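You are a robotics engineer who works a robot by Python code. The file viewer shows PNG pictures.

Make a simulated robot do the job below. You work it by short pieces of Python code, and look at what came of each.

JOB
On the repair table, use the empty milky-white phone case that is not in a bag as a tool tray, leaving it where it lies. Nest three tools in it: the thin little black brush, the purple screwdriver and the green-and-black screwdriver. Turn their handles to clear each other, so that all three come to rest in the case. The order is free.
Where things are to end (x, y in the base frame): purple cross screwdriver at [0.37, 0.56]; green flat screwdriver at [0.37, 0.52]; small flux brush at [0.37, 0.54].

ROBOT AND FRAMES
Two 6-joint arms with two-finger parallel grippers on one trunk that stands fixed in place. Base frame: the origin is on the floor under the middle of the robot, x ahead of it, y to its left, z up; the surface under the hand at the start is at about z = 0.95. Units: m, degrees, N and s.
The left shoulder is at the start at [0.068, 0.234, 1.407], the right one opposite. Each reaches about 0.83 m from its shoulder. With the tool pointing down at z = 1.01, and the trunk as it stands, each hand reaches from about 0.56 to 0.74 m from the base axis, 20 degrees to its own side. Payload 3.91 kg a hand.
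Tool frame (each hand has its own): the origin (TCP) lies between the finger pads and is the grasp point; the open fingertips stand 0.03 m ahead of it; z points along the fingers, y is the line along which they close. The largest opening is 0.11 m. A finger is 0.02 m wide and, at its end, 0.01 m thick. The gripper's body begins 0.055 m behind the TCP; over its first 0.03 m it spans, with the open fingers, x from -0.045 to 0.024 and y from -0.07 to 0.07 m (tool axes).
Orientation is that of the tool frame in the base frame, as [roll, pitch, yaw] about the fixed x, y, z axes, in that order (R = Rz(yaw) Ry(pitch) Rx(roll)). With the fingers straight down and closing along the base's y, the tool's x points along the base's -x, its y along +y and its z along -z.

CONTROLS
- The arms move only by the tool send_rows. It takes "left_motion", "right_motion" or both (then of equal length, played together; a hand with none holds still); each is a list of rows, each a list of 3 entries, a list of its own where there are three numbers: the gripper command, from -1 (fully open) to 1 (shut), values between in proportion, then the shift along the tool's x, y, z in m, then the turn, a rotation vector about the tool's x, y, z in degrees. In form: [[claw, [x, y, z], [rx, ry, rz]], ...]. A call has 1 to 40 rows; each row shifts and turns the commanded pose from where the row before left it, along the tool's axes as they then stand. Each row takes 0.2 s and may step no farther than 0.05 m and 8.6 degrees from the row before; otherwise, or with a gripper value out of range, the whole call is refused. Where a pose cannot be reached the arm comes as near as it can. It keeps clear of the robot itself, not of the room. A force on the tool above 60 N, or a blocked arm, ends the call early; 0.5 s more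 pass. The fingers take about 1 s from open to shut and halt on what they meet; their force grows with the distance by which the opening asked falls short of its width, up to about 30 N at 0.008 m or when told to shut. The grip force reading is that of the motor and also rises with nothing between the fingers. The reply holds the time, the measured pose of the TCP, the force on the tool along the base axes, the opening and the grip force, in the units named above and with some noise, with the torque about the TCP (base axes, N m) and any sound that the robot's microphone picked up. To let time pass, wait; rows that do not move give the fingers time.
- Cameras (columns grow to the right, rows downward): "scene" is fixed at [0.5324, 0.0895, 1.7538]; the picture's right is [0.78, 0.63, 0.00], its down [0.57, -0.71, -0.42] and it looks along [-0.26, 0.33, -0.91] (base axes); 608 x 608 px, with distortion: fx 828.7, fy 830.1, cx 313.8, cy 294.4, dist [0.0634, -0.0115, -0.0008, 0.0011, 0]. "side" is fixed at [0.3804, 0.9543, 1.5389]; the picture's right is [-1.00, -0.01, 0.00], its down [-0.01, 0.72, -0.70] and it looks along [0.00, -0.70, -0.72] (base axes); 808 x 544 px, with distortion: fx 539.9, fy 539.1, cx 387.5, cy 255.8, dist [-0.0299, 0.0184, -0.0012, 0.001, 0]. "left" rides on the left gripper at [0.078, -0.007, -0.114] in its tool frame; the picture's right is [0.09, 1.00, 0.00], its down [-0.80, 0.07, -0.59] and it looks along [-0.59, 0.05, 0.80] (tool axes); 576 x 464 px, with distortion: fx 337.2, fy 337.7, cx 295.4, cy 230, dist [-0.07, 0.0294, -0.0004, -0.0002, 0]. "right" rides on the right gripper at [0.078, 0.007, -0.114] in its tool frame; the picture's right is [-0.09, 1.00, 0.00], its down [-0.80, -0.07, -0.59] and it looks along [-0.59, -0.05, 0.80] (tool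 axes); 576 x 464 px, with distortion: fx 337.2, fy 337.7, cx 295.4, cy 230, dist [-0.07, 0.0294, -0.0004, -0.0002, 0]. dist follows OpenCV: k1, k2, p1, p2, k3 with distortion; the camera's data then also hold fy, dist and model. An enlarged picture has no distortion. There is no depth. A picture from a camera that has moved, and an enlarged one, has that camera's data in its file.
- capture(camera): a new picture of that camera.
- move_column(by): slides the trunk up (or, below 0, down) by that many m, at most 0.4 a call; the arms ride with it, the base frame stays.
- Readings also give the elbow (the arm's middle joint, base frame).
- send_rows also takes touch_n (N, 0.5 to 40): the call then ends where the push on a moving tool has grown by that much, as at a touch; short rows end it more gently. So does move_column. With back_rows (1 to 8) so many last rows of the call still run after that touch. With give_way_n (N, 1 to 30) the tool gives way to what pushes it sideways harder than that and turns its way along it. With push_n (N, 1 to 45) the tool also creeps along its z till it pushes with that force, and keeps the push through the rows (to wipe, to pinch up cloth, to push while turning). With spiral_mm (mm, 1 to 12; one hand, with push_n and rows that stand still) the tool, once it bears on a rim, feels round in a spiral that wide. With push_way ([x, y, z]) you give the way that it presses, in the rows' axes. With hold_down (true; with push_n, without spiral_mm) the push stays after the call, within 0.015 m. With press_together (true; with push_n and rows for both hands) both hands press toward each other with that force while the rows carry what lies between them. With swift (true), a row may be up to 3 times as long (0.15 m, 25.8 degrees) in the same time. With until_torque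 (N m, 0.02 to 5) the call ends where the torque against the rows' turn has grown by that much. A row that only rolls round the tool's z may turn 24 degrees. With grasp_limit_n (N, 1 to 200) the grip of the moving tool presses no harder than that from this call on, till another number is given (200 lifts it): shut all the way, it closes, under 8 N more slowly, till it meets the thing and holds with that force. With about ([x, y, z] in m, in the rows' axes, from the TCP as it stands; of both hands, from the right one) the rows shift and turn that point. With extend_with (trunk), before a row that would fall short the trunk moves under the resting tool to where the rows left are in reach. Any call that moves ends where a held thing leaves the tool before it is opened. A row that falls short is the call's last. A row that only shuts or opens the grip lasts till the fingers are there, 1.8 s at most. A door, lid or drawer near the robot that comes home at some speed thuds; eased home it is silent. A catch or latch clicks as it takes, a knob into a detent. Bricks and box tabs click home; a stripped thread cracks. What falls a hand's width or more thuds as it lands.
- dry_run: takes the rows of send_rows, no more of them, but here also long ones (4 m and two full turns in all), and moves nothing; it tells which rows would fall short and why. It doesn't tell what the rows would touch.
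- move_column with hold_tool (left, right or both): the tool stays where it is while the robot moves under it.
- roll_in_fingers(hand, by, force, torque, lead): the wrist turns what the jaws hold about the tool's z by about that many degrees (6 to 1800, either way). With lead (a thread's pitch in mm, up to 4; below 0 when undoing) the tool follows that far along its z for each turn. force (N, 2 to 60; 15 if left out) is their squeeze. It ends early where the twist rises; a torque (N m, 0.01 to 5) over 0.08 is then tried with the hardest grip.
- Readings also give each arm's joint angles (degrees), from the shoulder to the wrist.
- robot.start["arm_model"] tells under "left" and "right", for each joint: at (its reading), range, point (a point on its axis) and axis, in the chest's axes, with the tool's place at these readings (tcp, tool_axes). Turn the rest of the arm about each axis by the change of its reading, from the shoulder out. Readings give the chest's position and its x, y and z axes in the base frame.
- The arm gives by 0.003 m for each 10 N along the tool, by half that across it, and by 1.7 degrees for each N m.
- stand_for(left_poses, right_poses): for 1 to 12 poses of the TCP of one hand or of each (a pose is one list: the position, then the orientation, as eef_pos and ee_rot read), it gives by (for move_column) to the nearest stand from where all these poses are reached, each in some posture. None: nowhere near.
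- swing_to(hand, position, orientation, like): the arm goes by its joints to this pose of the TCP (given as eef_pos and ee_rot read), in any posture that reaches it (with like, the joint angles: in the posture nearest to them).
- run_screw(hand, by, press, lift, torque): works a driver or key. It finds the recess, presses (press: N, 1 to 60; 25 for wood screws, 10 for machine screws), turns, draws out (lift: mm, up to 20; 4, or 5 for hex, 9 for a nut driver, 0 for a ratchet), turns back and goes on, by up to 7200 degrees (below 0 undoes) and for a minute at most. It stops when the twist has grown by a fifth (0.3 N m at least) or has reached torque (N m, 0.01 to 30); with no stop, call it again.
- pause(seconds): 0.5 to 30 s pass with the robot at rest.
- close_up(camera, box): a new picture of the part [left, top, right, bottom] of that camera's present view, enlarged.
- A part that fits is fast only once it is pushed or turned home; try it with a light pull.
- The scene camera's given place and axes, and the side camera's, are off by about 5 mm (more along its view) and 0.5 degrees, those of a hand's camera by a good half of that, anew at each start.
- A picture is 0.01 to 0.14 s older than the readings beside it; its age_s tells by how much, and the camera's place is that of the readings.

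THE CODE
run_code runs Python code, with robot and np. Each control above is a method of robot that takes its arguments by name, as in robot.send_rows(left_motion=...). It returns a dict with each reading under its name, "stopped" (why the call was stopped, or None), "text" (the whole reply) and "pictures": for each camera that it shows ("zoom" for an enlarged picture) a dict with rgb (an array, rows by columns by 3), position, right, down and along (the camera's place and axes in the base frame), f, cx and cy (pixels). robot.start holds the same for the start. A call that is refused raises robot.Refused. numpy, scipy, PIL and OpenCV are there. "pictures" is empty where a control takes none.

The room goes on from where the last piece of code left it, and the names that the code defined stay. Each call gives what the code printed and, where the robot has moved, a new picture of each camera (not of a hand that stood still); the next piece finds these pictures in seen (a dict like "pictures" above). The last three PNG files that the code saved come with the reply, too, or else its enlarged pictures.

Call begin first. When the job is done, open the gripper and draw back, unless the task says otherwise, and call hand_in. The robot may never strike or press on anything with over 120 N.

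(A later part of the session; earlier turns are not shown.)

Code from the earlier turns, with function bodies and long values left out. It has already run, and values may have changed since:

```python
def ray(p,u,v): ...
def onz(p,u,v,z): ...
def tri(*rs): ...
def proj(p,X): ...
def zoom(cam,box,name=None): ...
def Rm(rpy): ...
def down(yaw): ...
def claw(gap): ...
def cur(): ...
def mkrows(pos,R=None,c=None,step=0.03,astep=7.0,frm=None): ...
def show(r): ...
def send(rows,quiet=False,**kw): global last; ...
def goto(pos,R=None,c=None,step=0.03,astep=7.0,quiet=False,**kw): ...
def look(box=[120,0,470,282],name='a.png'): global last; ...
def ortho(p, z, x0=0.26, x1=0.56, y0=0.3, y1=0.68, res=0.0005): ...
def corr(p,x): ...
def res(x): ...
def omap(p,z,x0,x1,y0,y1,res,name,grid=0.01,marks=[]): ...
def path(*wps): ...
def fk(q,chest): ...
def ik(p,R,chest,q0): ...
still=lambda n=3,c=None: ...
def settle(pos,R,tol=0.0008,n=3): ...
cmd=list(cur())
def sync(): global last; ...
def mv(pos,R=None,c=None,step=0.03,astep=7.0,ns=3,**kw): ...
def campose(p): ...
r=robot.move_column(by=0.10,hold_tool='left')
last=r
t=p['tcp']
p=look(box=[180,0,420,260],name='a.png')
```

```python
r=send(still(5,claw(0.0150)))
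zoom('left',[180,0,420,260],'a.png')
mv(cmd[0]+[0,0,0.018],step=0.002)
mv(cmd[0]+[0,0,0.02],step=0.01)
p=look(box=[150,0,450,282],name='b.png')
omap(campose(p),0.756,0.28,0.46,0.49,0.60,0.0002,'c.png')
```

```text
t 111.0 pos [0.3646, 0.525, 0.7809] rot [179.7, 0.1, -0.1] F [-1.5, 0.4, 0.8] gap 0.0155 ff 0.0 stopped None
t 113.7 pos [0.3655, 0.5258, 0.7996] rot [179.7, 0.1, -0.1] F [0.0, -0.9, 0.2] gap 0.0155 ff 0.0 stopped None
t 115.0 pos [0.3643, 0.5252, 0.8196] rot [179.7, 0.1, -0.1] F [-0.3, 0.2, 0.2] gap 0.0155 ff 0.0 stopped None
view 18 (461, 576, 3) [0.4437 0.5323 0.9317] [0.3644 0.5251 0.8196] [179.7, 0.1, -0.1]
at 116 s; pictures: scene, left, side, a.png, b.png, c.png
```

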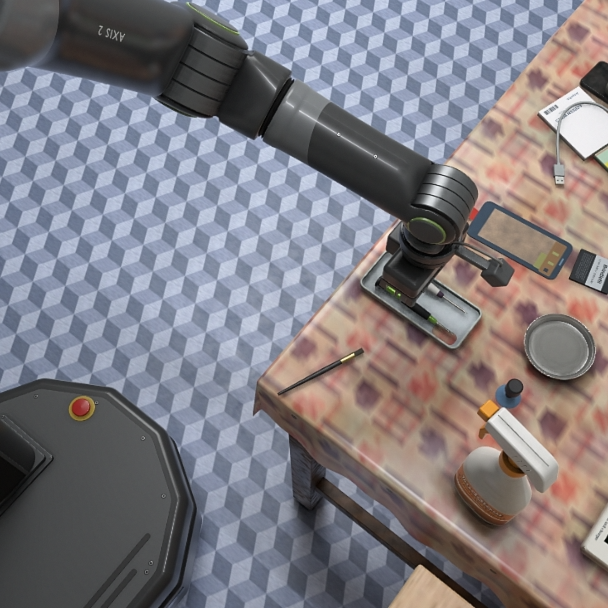

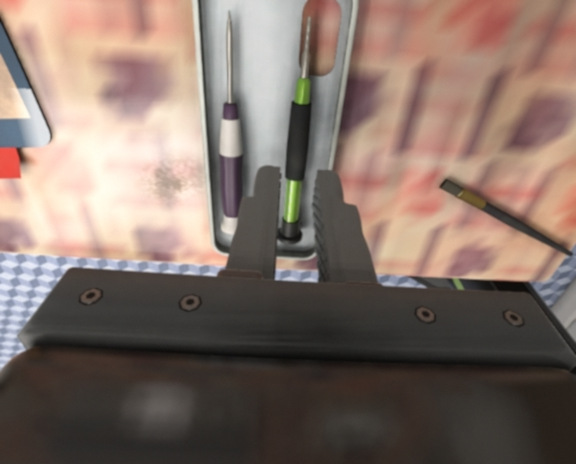

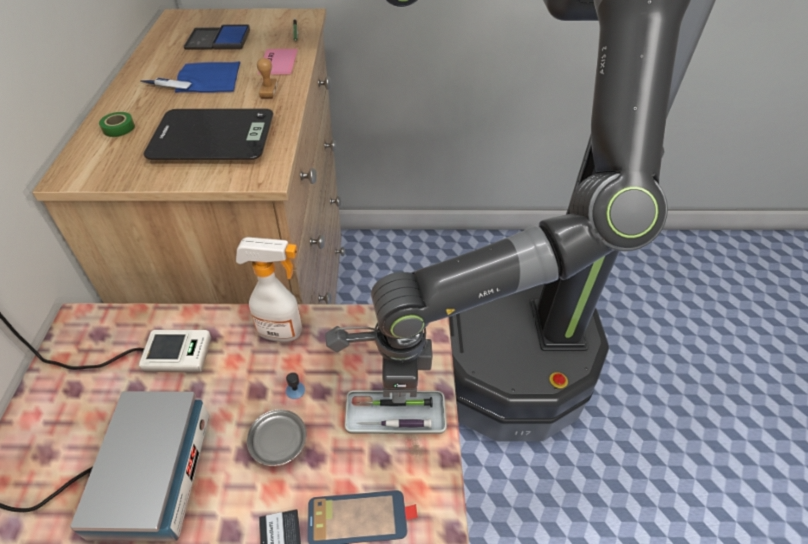

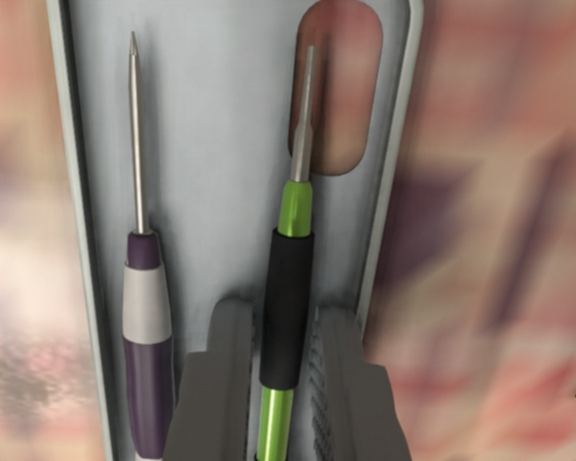

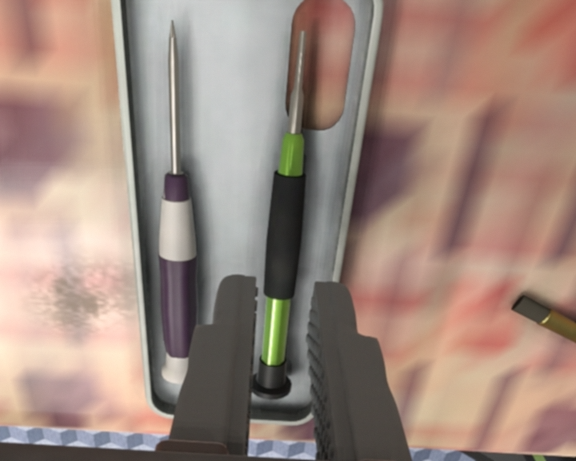

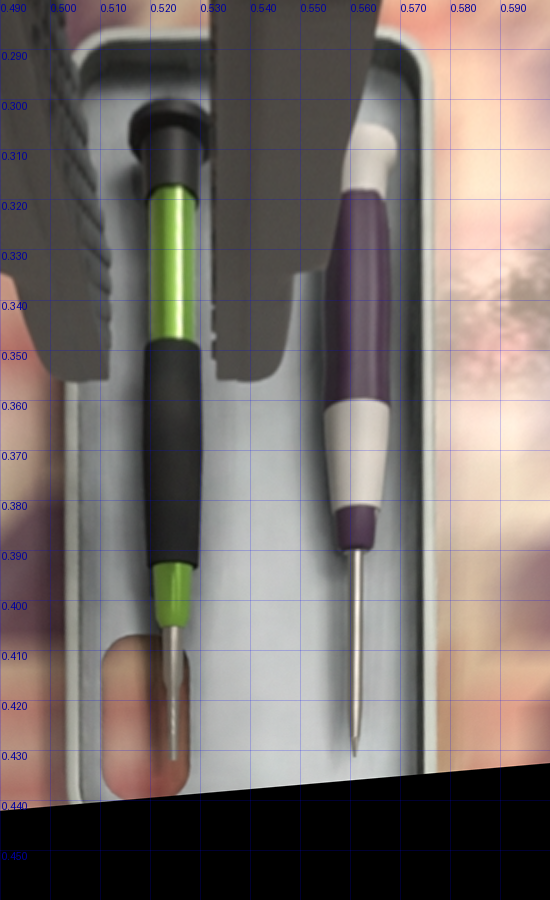

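```python
mv([0.360,0.5422,0.81],down(360),c=1.0,step=0.008,ns=5)
mv([0.360,0.5422,0.797],step=0.004)
p=look(box=[180,0,420,260],name='a.png')
omap(campose(p),0.756,0.28,0.46,0.49,0.60,0.0002,'b.png',marks=[p['tcp'],p['tcp']+[0,0.01,0],p['tcp']-[0,0.01,0]])
```

```text
t 117.2 pos [0.3604, 0.5417, 0.8091] rot [179.9, 0.2, -0.1] F [-0.3, 0.6, 0.3] gap 0.0 ff 24.2 stopped None
t 118.7 pos [0.3615, 0.543, 0.7987] rot [179.9, 0.2, -0.1] F [0.4, 0.3, 0.2] gap 0.0 ff 23.7 stopped None
view 19 (461, 576, 3) [0.439  0.5488 0.909 ] [0.3615 0.5431 0.7987] [179.9, 0.2, -0.1]
at 119 s; pictures: scene, left, side, a.png, b.png
```

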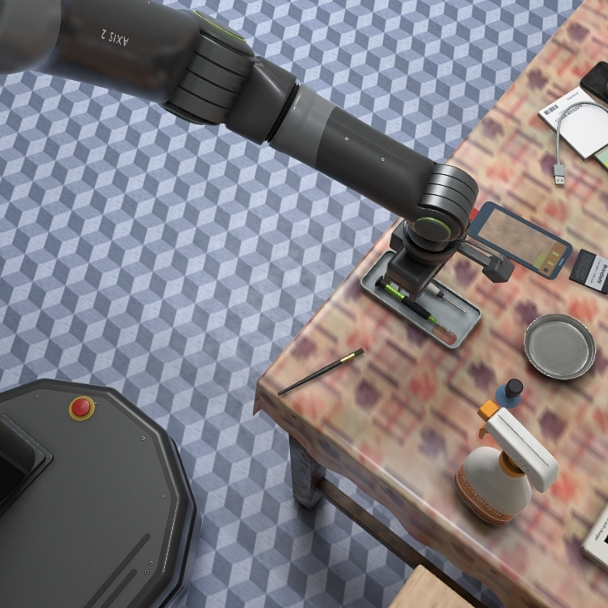

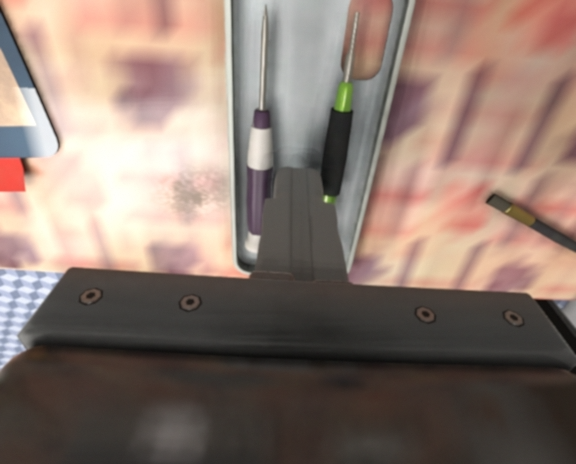

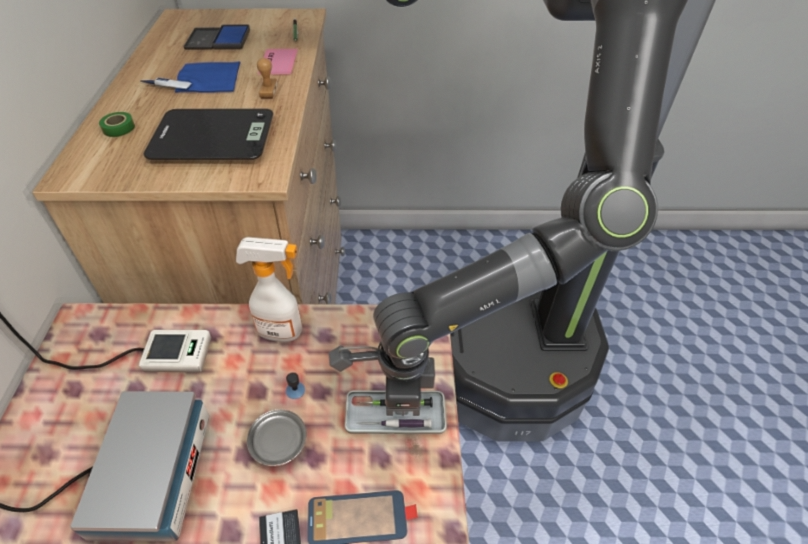

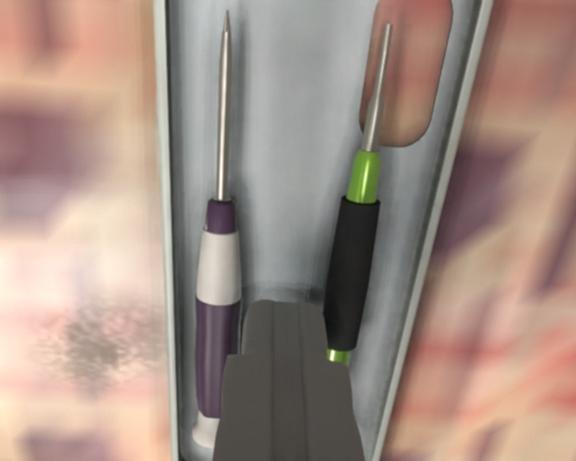

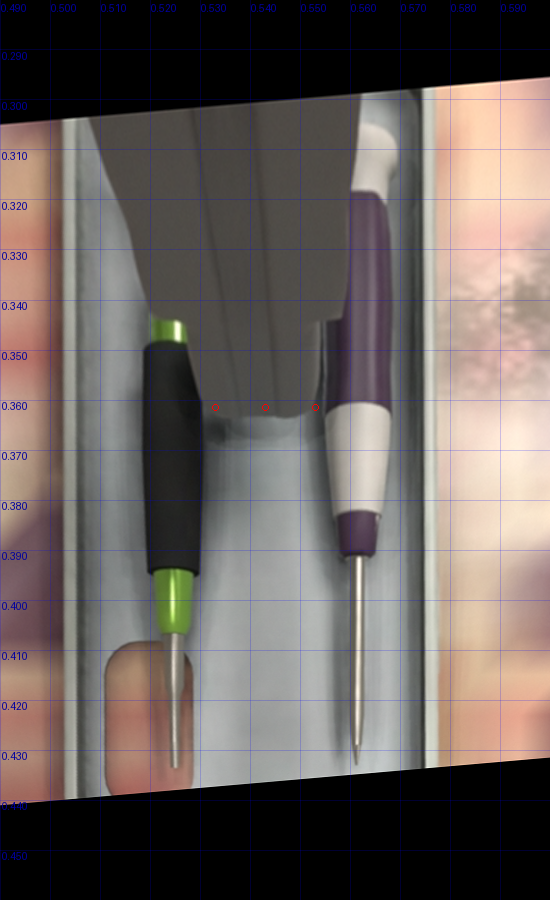

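```python
r=mv([0.360,0.5420,0.7835],step=0.0015,touch_n=2.5)
zoom('left',[180,0,420,260],'a.png')
if not r['stopped']:
    mv([0.360,0.5357,0.7835],step=0.0006,touch_n=3)
    zoom('left',[180,0,420,260],'b.png')
    mv([0.360,0.540,0.7845],step=0.002,ns=0)
    mv([0.360,0.540,0.82],step=0.005)
    mv([0.364,0.538,0.835],c=claw(0.07))
    p=look(box=[150,0,450,282],name='a0.png')
    omap(campose(p),0.756,0.28,0.46,0.49,0.60,0.0002,'c.png')
```

```text
t 122.0 pos [0.3598, 0.5427, 0.7839] rot [179.9, 0.2, -0.1] F [0.3, -0.3, -0.4] gap 0.0 ff 23.8 stopped None
t 125.0 pos [0.361, 0.5352, 0.7831] rot [179.9, 0.2, -0.1] F [-0.5, 0.5, 0.2] gap 0.0 ff 23.7 stopped None
t 125.8 pos [0.3618, 0.5393, 0.7844] rot [179.9, 0.2, -0.1] F [-0.5, 0.2, 0.1] gap 0.0 ff 23.8 stopped None
t 128.1 pos [0.3606, 0.5401, 0.8188] rot [-180.0, 0.2, -0.1] F [-0.5, -0.1, -0.2] gap 0.0 ff 23.2 stopped None
t 129.2 pos [0.3648, 0.5365, 0.8331] rot [179.9, 0.2, -0.2] F [0.2, 0.0, -0.6] gap 0.0694 ff 0.0 stopped None
view 20 (461, 576, 3) [0.4436 0.5451 0.9464] [0.3646 0.5365 0.833 ] [179.9, 0.2, -0.2]
at 130 s; pictures: scene, left, side, b.png, a0.png, c.png
```

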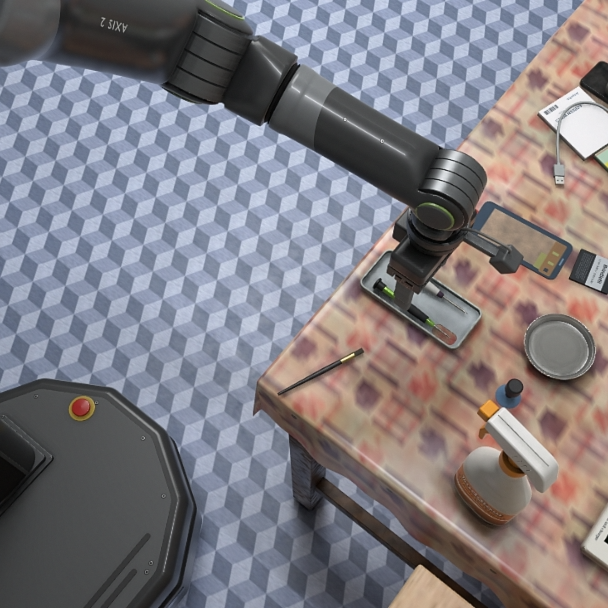

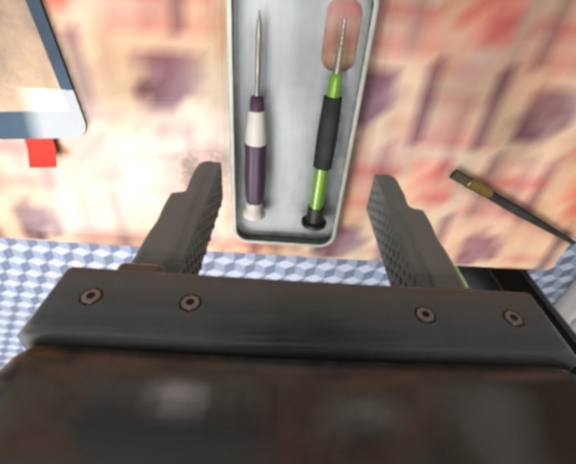

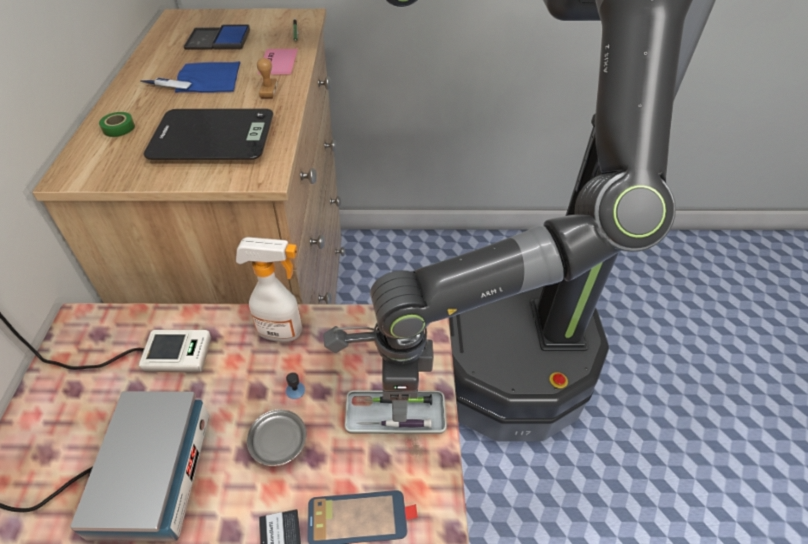

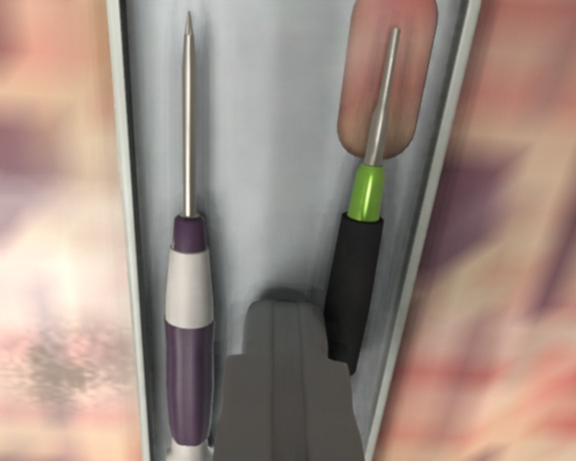

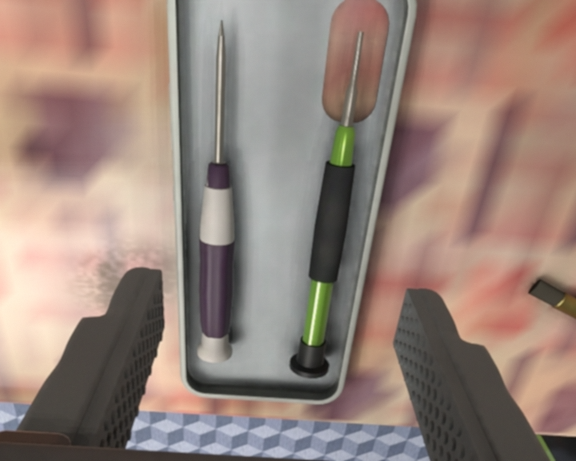

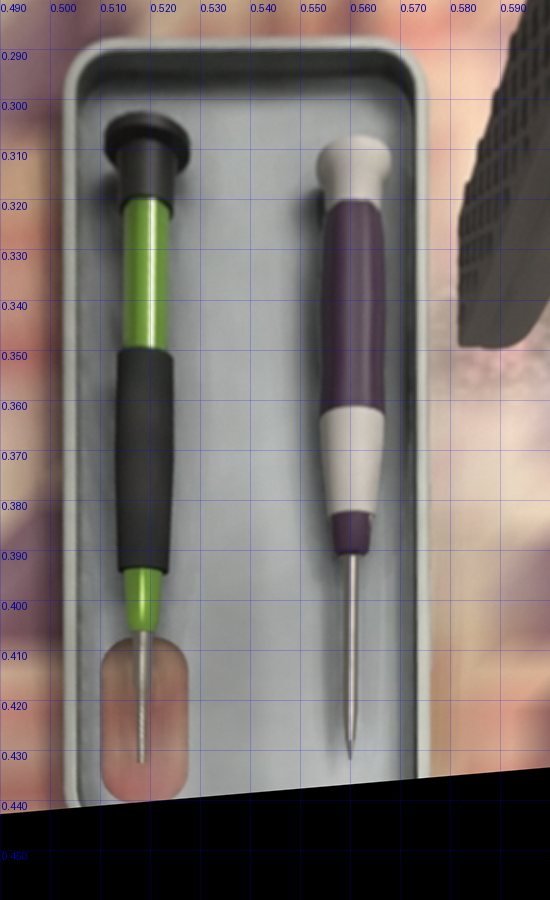

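```python
mv([0.36,0.50,0.84],down(270),c=claw(0.05))
mv([0.33,0.375,0.84],down(247))
p=look(box=[130,0,470,282],name='a.png')
omap(campose(p),0.752,0.28,0.39,0.30,0.46,0.0002,'b.png',marks=[p['tcp']])
print(last['left_joint angles'])
```

```text
t 132.9 pos [0.3602, 0.5003, 0.8398] rot [-180.0, 0.0, -89.8] F [0.4, 0.1, 0.4] gap 0.0497 ff 0.0 stopped None
t 134.6 pos [0.3321, 0.3745, 0.8391] rot [179.9, 0.0, -112.9] F [-1.1, 0.5, 0.1] gap 0.0497 ff 0.1 stopped None
view 21 (461, 576, 3) [0.3064 0.2999 0.9523] [0.332  0.3743 0.8391] [179.9, 0.0, -112.9]
[-9.8, 22.6, 0.0, 98.1, 22.3, -87.9, 67.8]
at 135 s; pictures: scene, left, side, a.png, b.png
```

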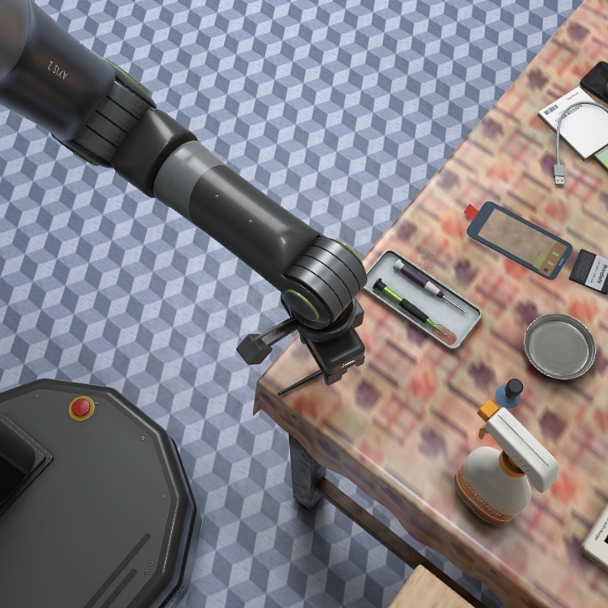

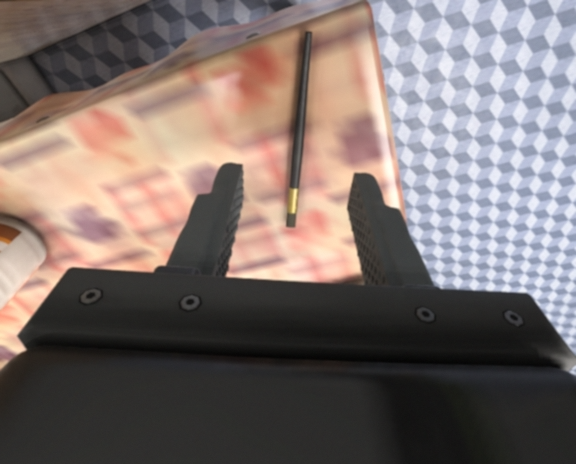

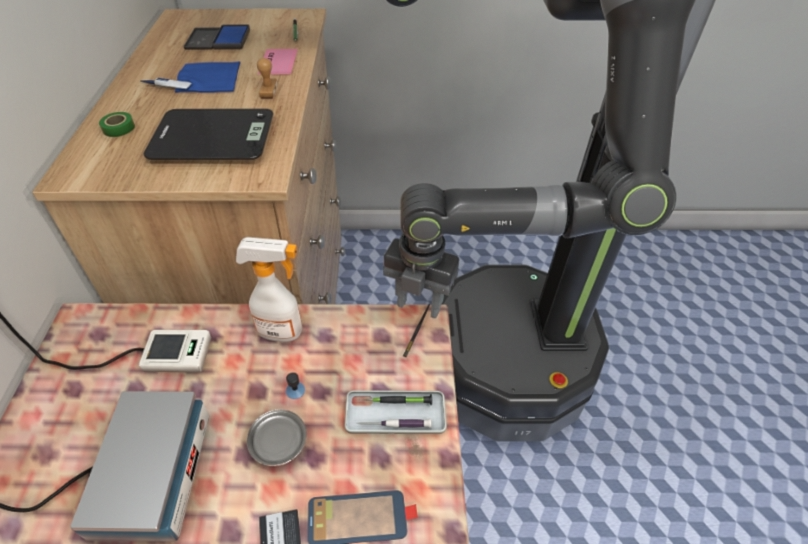

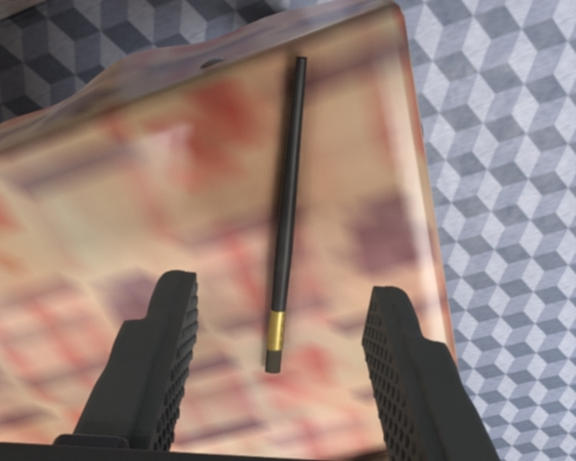

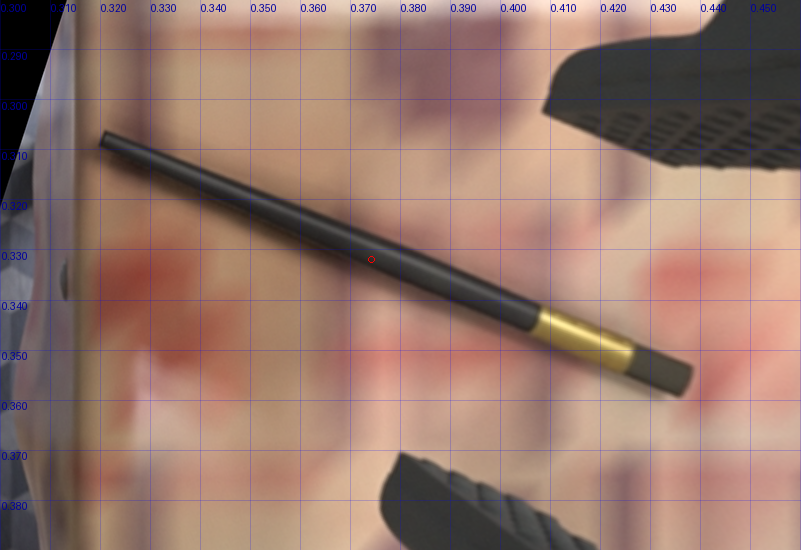

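```python
mv([0.3445,0.410,0.797],down(247.5),c=claw(0.02),step=0.012)
p=look(box=[180,0,420,260],name='a.png')
omap(campose(p),0.753,0.28,0.39,0.30,0.46,0.0002,'b.png',marks=[p['tcp']])
mv([0.3445,0.410,0.784],step=0.003,touch_n=3)
mv([0.3445,0.410,0.777],step=0.0006,touch_n=2)
p=look(box=[230,100,370,240],name='c.png')
```

```text
t 137.2 pos [0.345, 0.4112, 0.7963] rot [180.0, 0.2, -112.4] F [0.0, 0.1, 0.6] gap 0.023 ff 0.1 stopped None
view 22 (461, 576, 3) [0.3238 0.3354 0.909 ] [0.345  0.4103 0.7962] [179.9, 0.0, -112.5]
t 139.4 pos [0.346, 0.4109, 0.784] rot [179.9, 0.0, -112.5] F [-0.3, -0.2, -0.6] gap 0.0196 ff 0.0 stopped None
t 141.5 pos [0.3458, 0.4105, 0.7803] rot [179.9, 0.0, -112.5] F [-1.1, 0.5, 0.4] gap 0.0196 ff 0.0 stopped stopped in row 8 (left hand): the force on the tool changed by as much as was asked; the commanded pose now lies on the row's line, as far along as the tool got
t 142.1 pos [0.3456, 0.4106, 0.7803] rot [179.9, 0.0, -112.5] F [0.7, -0.5, 0.3] gap 0.0196 ff 0.1 stopped None
view 23 (461, 576, 3) [0.3229 0.3358 0.8929] [0.3456 0.4107 0.7803] [179.9, 0.0, -112.5]
at 143 s; pictures: scene, left, side, a.png, b.png, c.png
```

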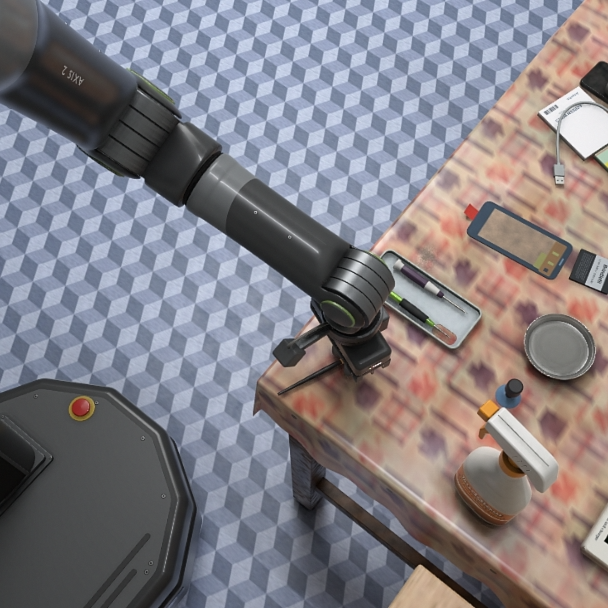

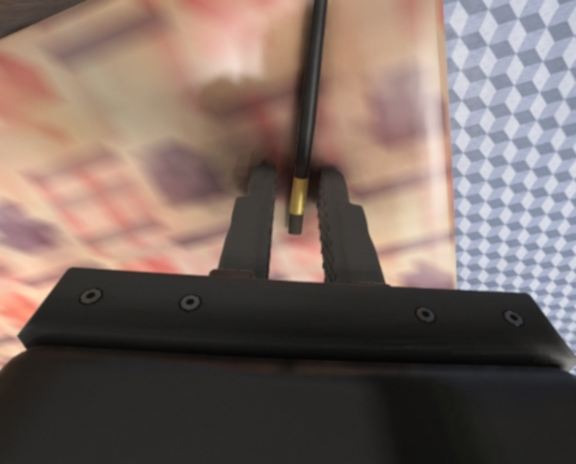

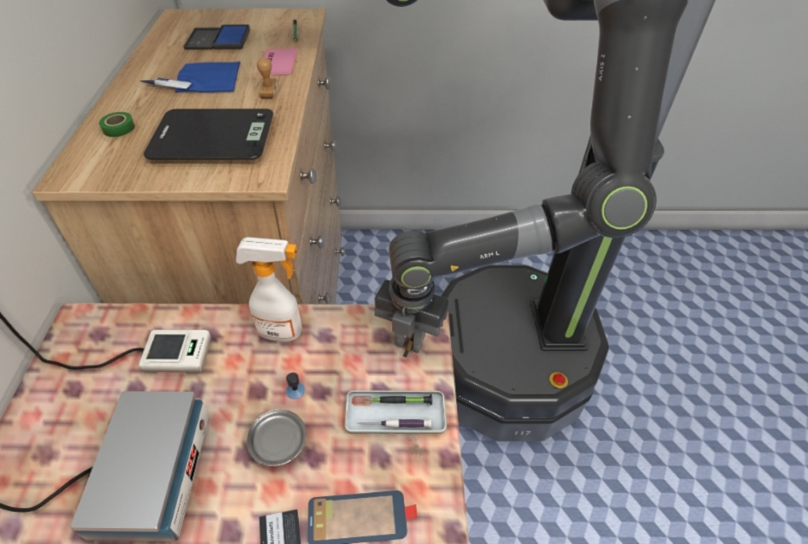

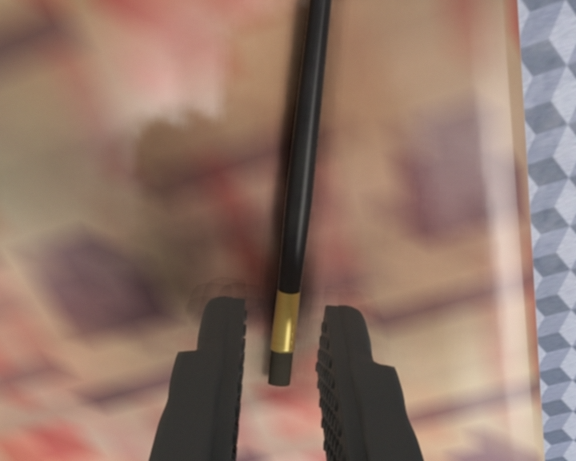

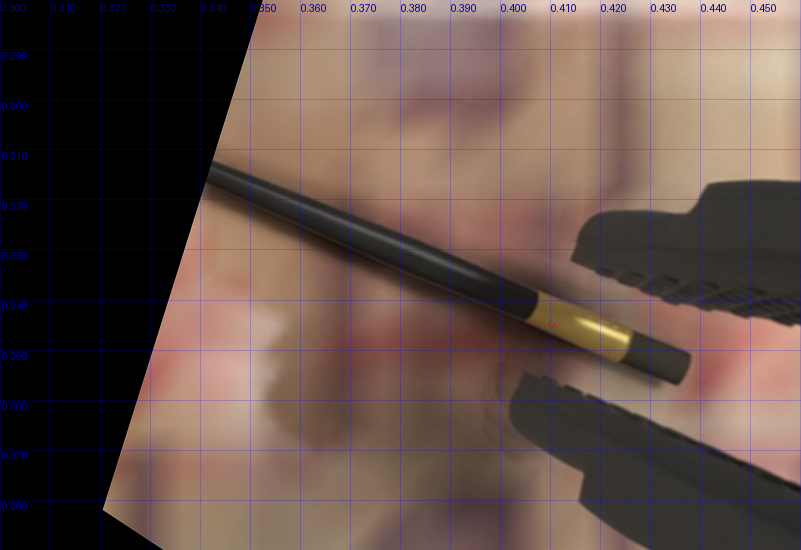

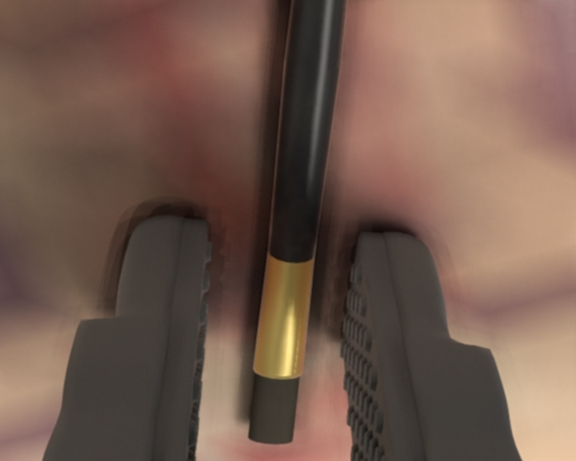

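```python
r=mv(cmd[0]+[-0.0006,0.0003,-0.003],step=0.0005,touch_n=4)
print(last['left_eef_pos'])
mv(cmd[0]+[0,0,0.0003])
r=send(still(4,1.0),grasp_limit_n=10)
zg_b=r['left_eef_pos'][2]
zoom('left',[230,100,370,240],'a.png')
mv(cmd[0]+[0,0,0.012],step=0.002)
p=look(box=[230,100,370,240],name='b.png')
zoom('side',[370,280,460,370],'c.png')
```

```text
t 144.2 pos [0.3457, 0.4109, 0.7803] rot [179.9, 0.0, -112.5] F [-0.4, -1.1, 0.8] gap 0.0196 ff 0.0 stopped stopped in row 6 (left hand): the force on the tool changed by as much as was asked; the commanded pose now lies on the row's line, as far along as the tool got
t 144.8 pos [0.3457, 0.4108, 0.7803] rot [179.9, 0.0, -112.5] F [0.9, -0.5, 0.6] gap 0.0196 ff 0.0 stopped None
[0.3457, 0.4108, 0.7803]
t 145.7 pos [0.3457, 0.4108, 0.7803] rot [179.9, 0.0, -112.5] F [-0.1, 0.9, -0.1] gap 0.0196 ff 0.1 stopped None
t 147.7 pos [0.3453, 0.4103, 0.7796] rot [179.9, 0.0, -112.5] F [0.3, -0.9, 0.2] gap 0.0063 ff 24.3 stopped None
t 149.8 pos [0.3453, 0.4101, 0.7914] rot [179.9, 0.0, -112.5] F [0.0, 0.4, 0.5] gap 0.0062 ff 23.9 stopped None
view 24 (461, 576, 3) [0.3211 0.3348 0.9045] [0.3455 0.4101 0.7914] [179.9, 0.0, -112.5]
at 150 s; pictures: scene, left, side, a.png, b.png, c.png
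```

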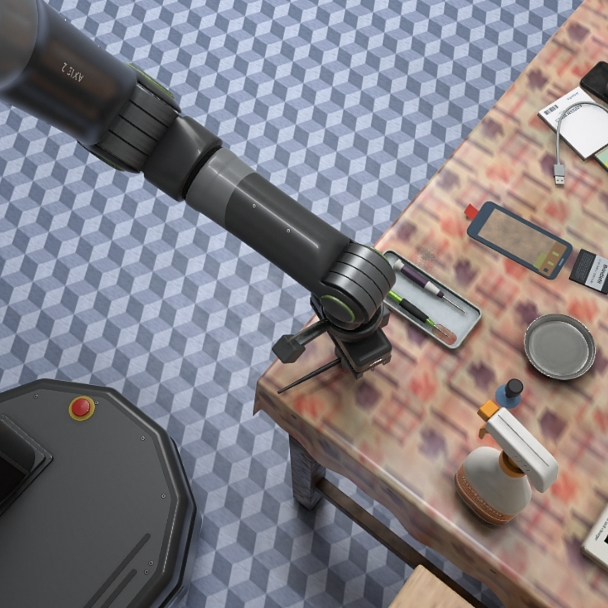

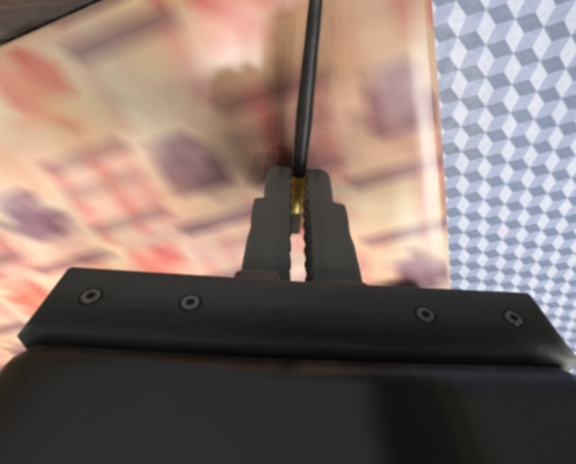

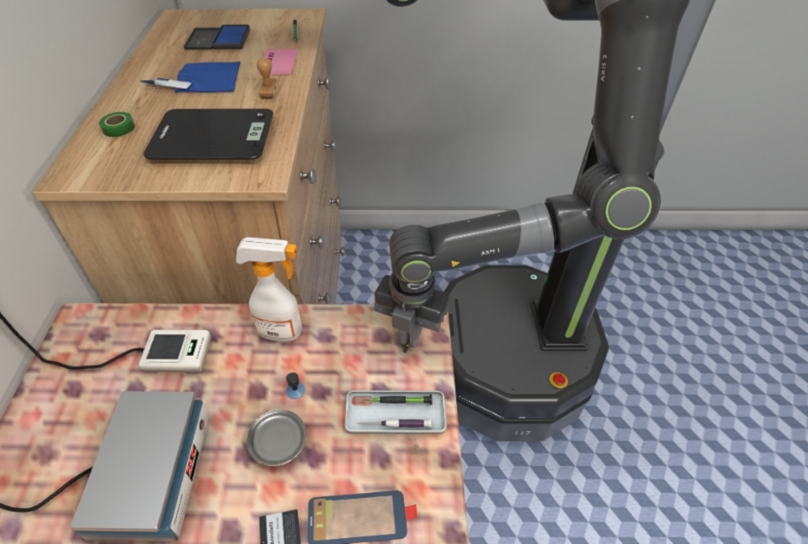

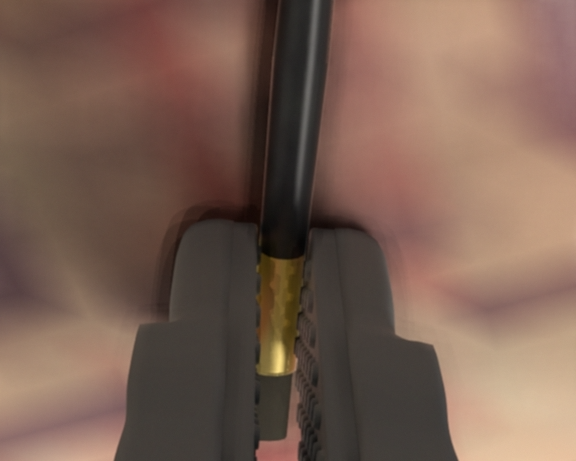

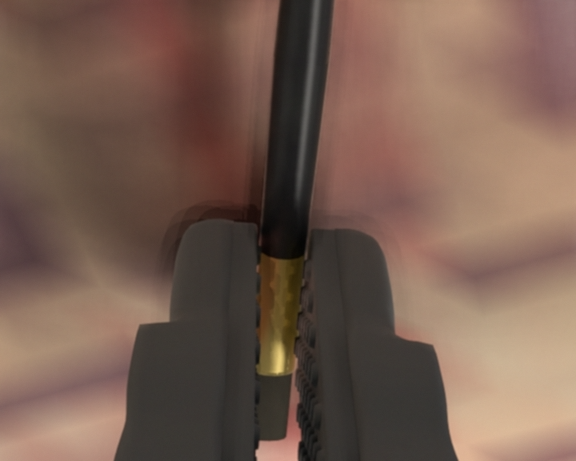

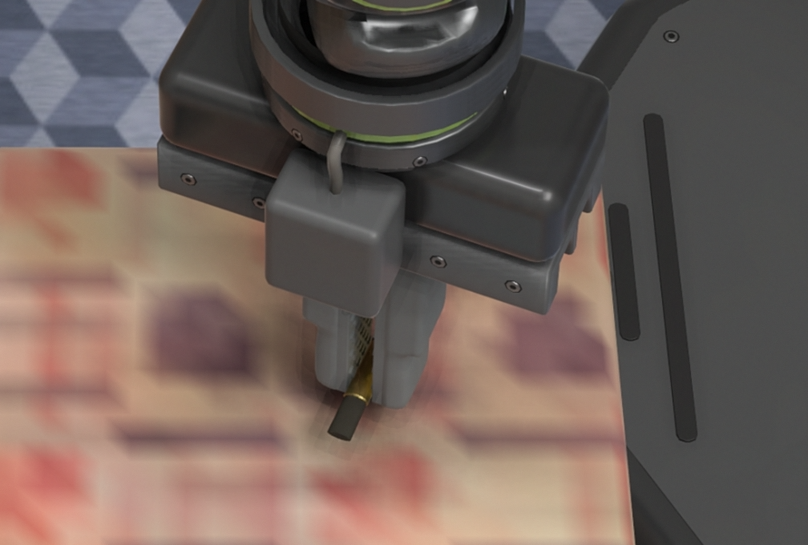

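```python
mv([0.35,0.42,0.815],step=0.008,ns=0)
mv([0.407,0.5405,0.815],down(180),step=0.012,astep=5)
mv([0.407,0.5405,0.798],down(180),step=0.005)
p=look(box=[150,0,450,282],name='a.png')
t=p['tcp']
omap(campose(p),0.756,0.28,0.46,0.49,0.60,0.0002,'b.png',marks=[t,t+[0,0.013,0],t-[0,0.013,0]])
zoom('side',[330,350,460,450],'c.png')
```

```text
t 152.1 pos [0.3504, 0.4189, 0.8131] rot [179.9, 0.0, -112.5] F [0.2, 0.1, -0.8] gap 0.0062 ff 24.1 stopped None
t 155.6 pos [0.4062, 0.542, 0.8143] rot [-179.9, 0.0, -179.7] F [-0.2, 0.3, -0.5] gap 0.0062 ff 24.3 stopped None
t 157.1 pos [0.4071, 0.5394, 0.7974] rot [-179.9, 0.0, -179.7] F [1.1, -0.1, -0.3] gap 0.0062 ff 23.4 stopped None
view 25 (461, 576, 3) [0.329  0.5336 0.9094] [0.407  0.5395 0.7974] [-179.9, 0.0, -179.7]
at 158 s; pictures: scene, left, side, a.png, b.png, c.png
```

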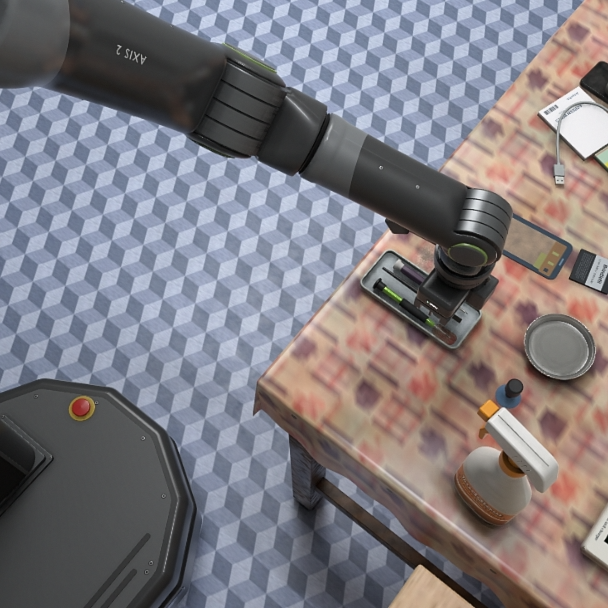

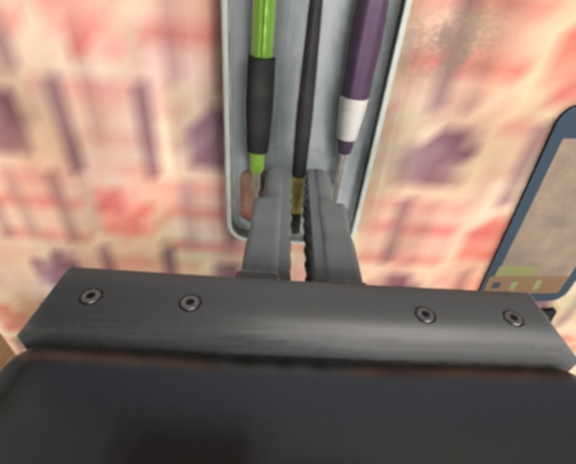

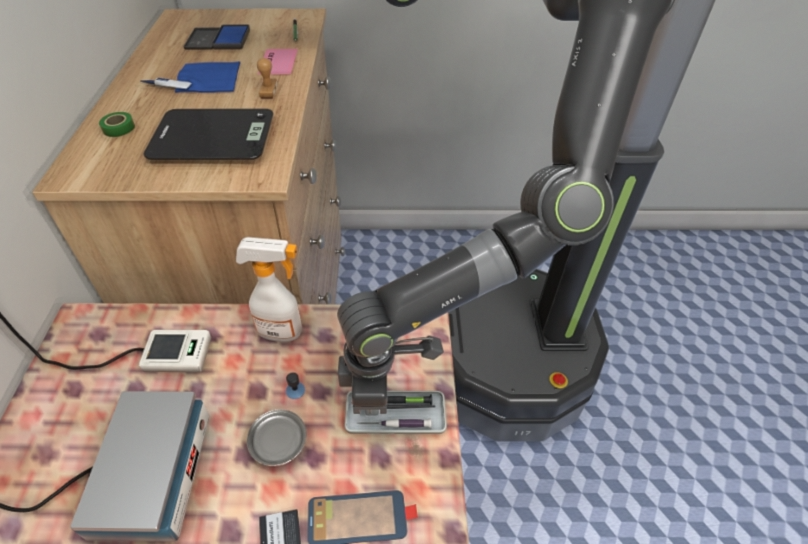

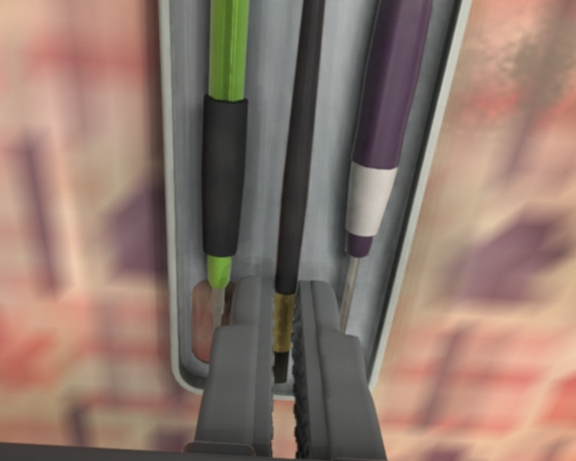

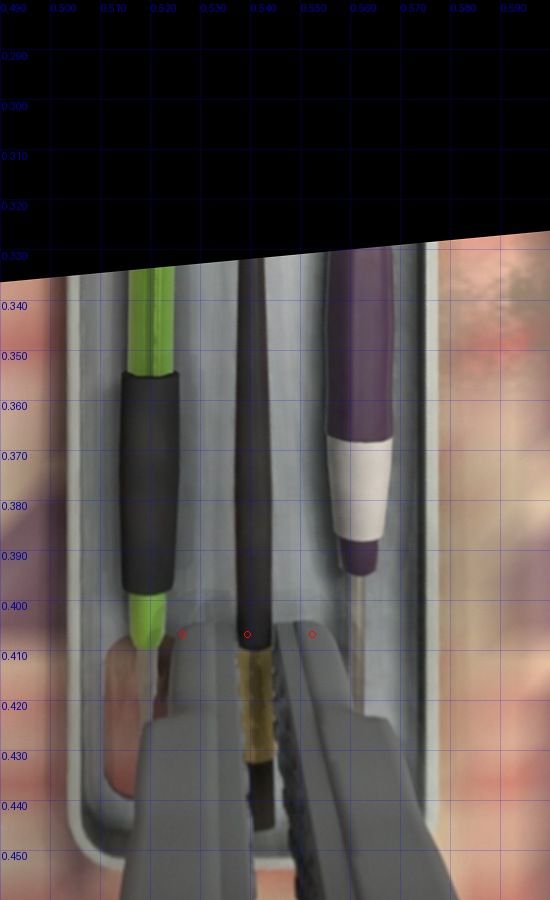

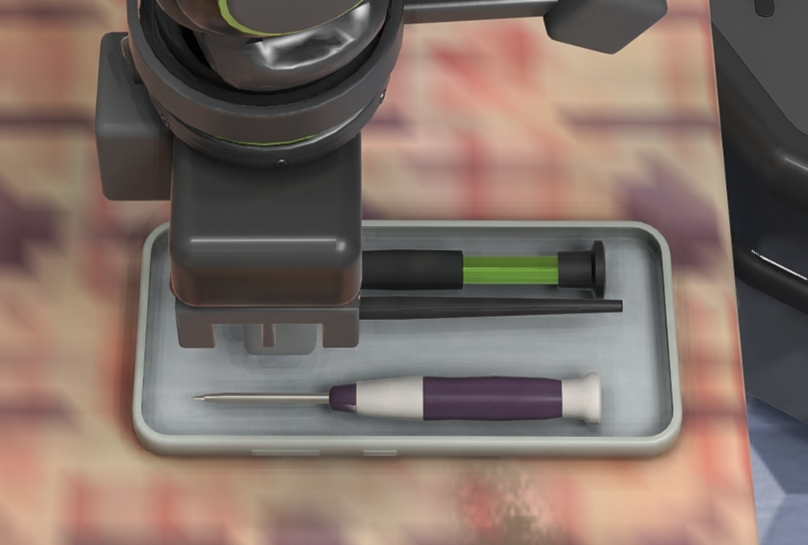

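```python
mv([0.408,0.5416,0.786],step=0.002,touch_n=2.5)
zoom('left',[200,40,400,240],'a.png')
mv([0.408,0.5416,0.7785],step=0.0006,touch_n=2.5)
p=look(box=[200,40,400,240],name='b.png')
zoom('side',[330,350,460,450],'c.png')
```

```text
t 159.8 pos [0.4071, 0.541, 0.785] rot [-179.9, 0.0, -179.7] F [-0.1, 0.2, -0.2] gap 0.0062 ff 24.2 stopped None
t 162.2 pos [0.4076, 0.5409, 0.7819] rot [-179.9, 0.0, -179.7] F [-1.1, -1.2, 6.6] gap 0.0062 ff 24.6 stopped stopped in row 9 (left hand): the force on the tool changed by as much as was asked; the commanded pose now lies on the row's line, as far along as the tool got
t 162.8 pos [0.4077, 0.5408, 0.782] rot [-179.9, 0.0, -179.7] F [-0.2, -1.6, -0.9] gap 0.0062 ff 24.4 stopped None
view 26 (461, 576, 3) [0.3301 0.5344 0.8954] [0.4077 0.5408 0.7819] [-179.9, 0.0, -179.7]
at 163 s; pictures: scene, left, side, a.png, b.png, c.png
```

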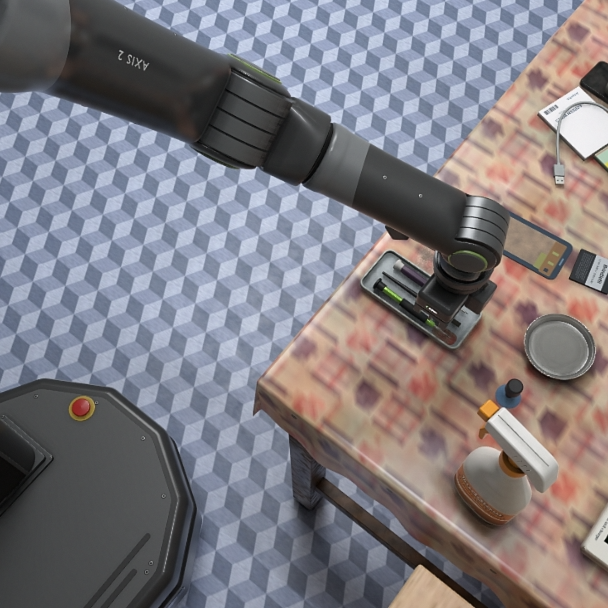

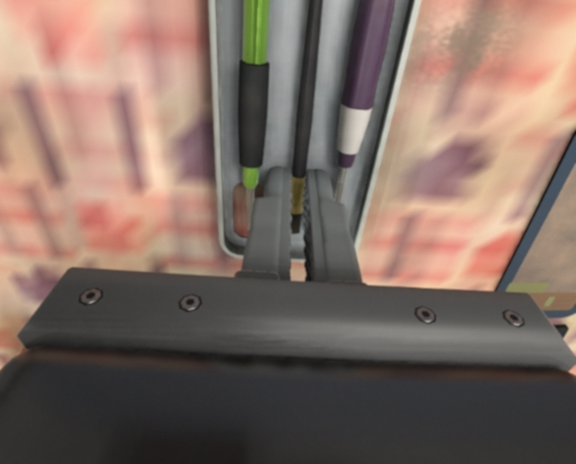

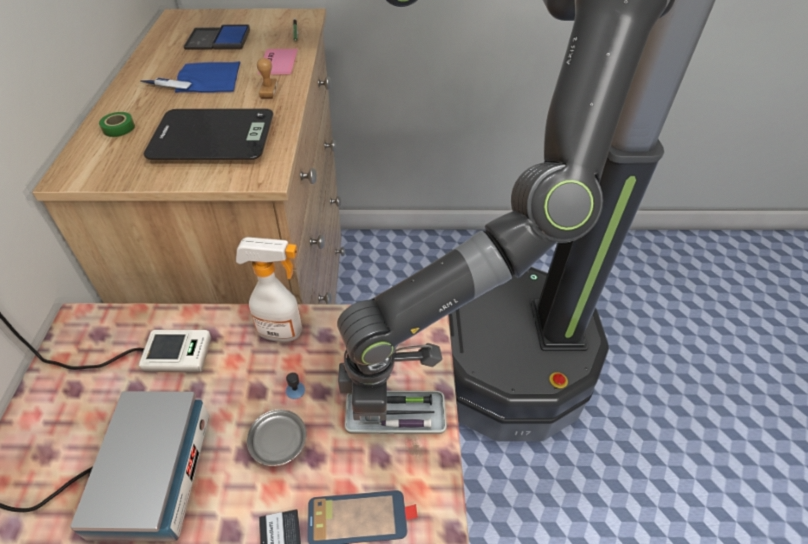

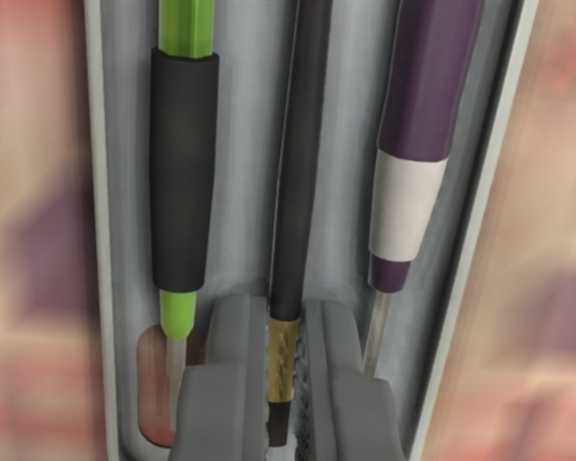

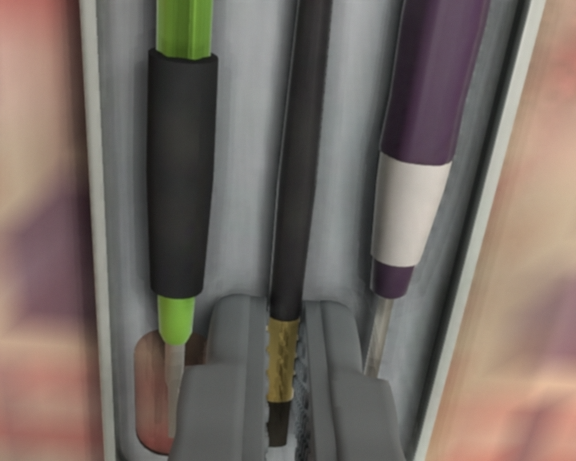

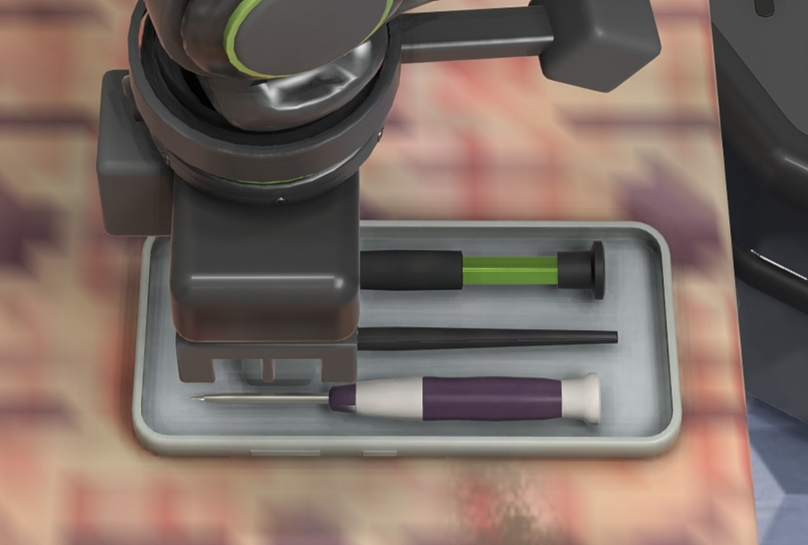

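```python
r=send(still(5,claw(0.0103)))
zoom('left',[200,40,400,240],'a.png')
mv(cmd[0]+[0,0,0.018],step=0.002)
mv(cmd[0]+[0,0,0.03],step=0.01)
mv([0.335,0.54,0.86],down(180),c=-1.0,ns=5)
p=look(box=[150,0,450,282],name='b.png')
omap(campose(p),0.755,0.28,0.46,0.49,0.60,0.0002,'c.png')
```

```text
t 164.9 pos [0.4079, 0.5412, 0.782] rot [-179.9, 0.0, 179.9] F [-0.9, -0.1, 0.8] gap 0.0101 ff 0.0 stopped None
t 167.6 pos [0.4078, 0.5416, 0.7991] rot [-179.9, 0.0, 179.9] F [0.9, 0.3, -0.5] gap 0.0101 ff 0.0 stopped None
t 169.1 pos [0.409, 0.5404, 0.8315] rot [-179.8, 0.0, 179.9] F [0.7, 0.4, -0.5] gap 0.0101 ff 0.1 stopped None
t 170.8 pos [0.3342, 0.5404, 0.8603] rot [179.8, 0.0, 179.9] F [-0.4, 0.3, -0.2] gap 0.1097 ff 0.1 stopped None
view 27 (461, 576, 3) [0.2558 0.5351 0.9736] [0.3344 0.5404 0.8603] [179.8, 0.0, 179.9]
at 171 s; pictures: scene, left, side, a.png, b.png, c.png
```

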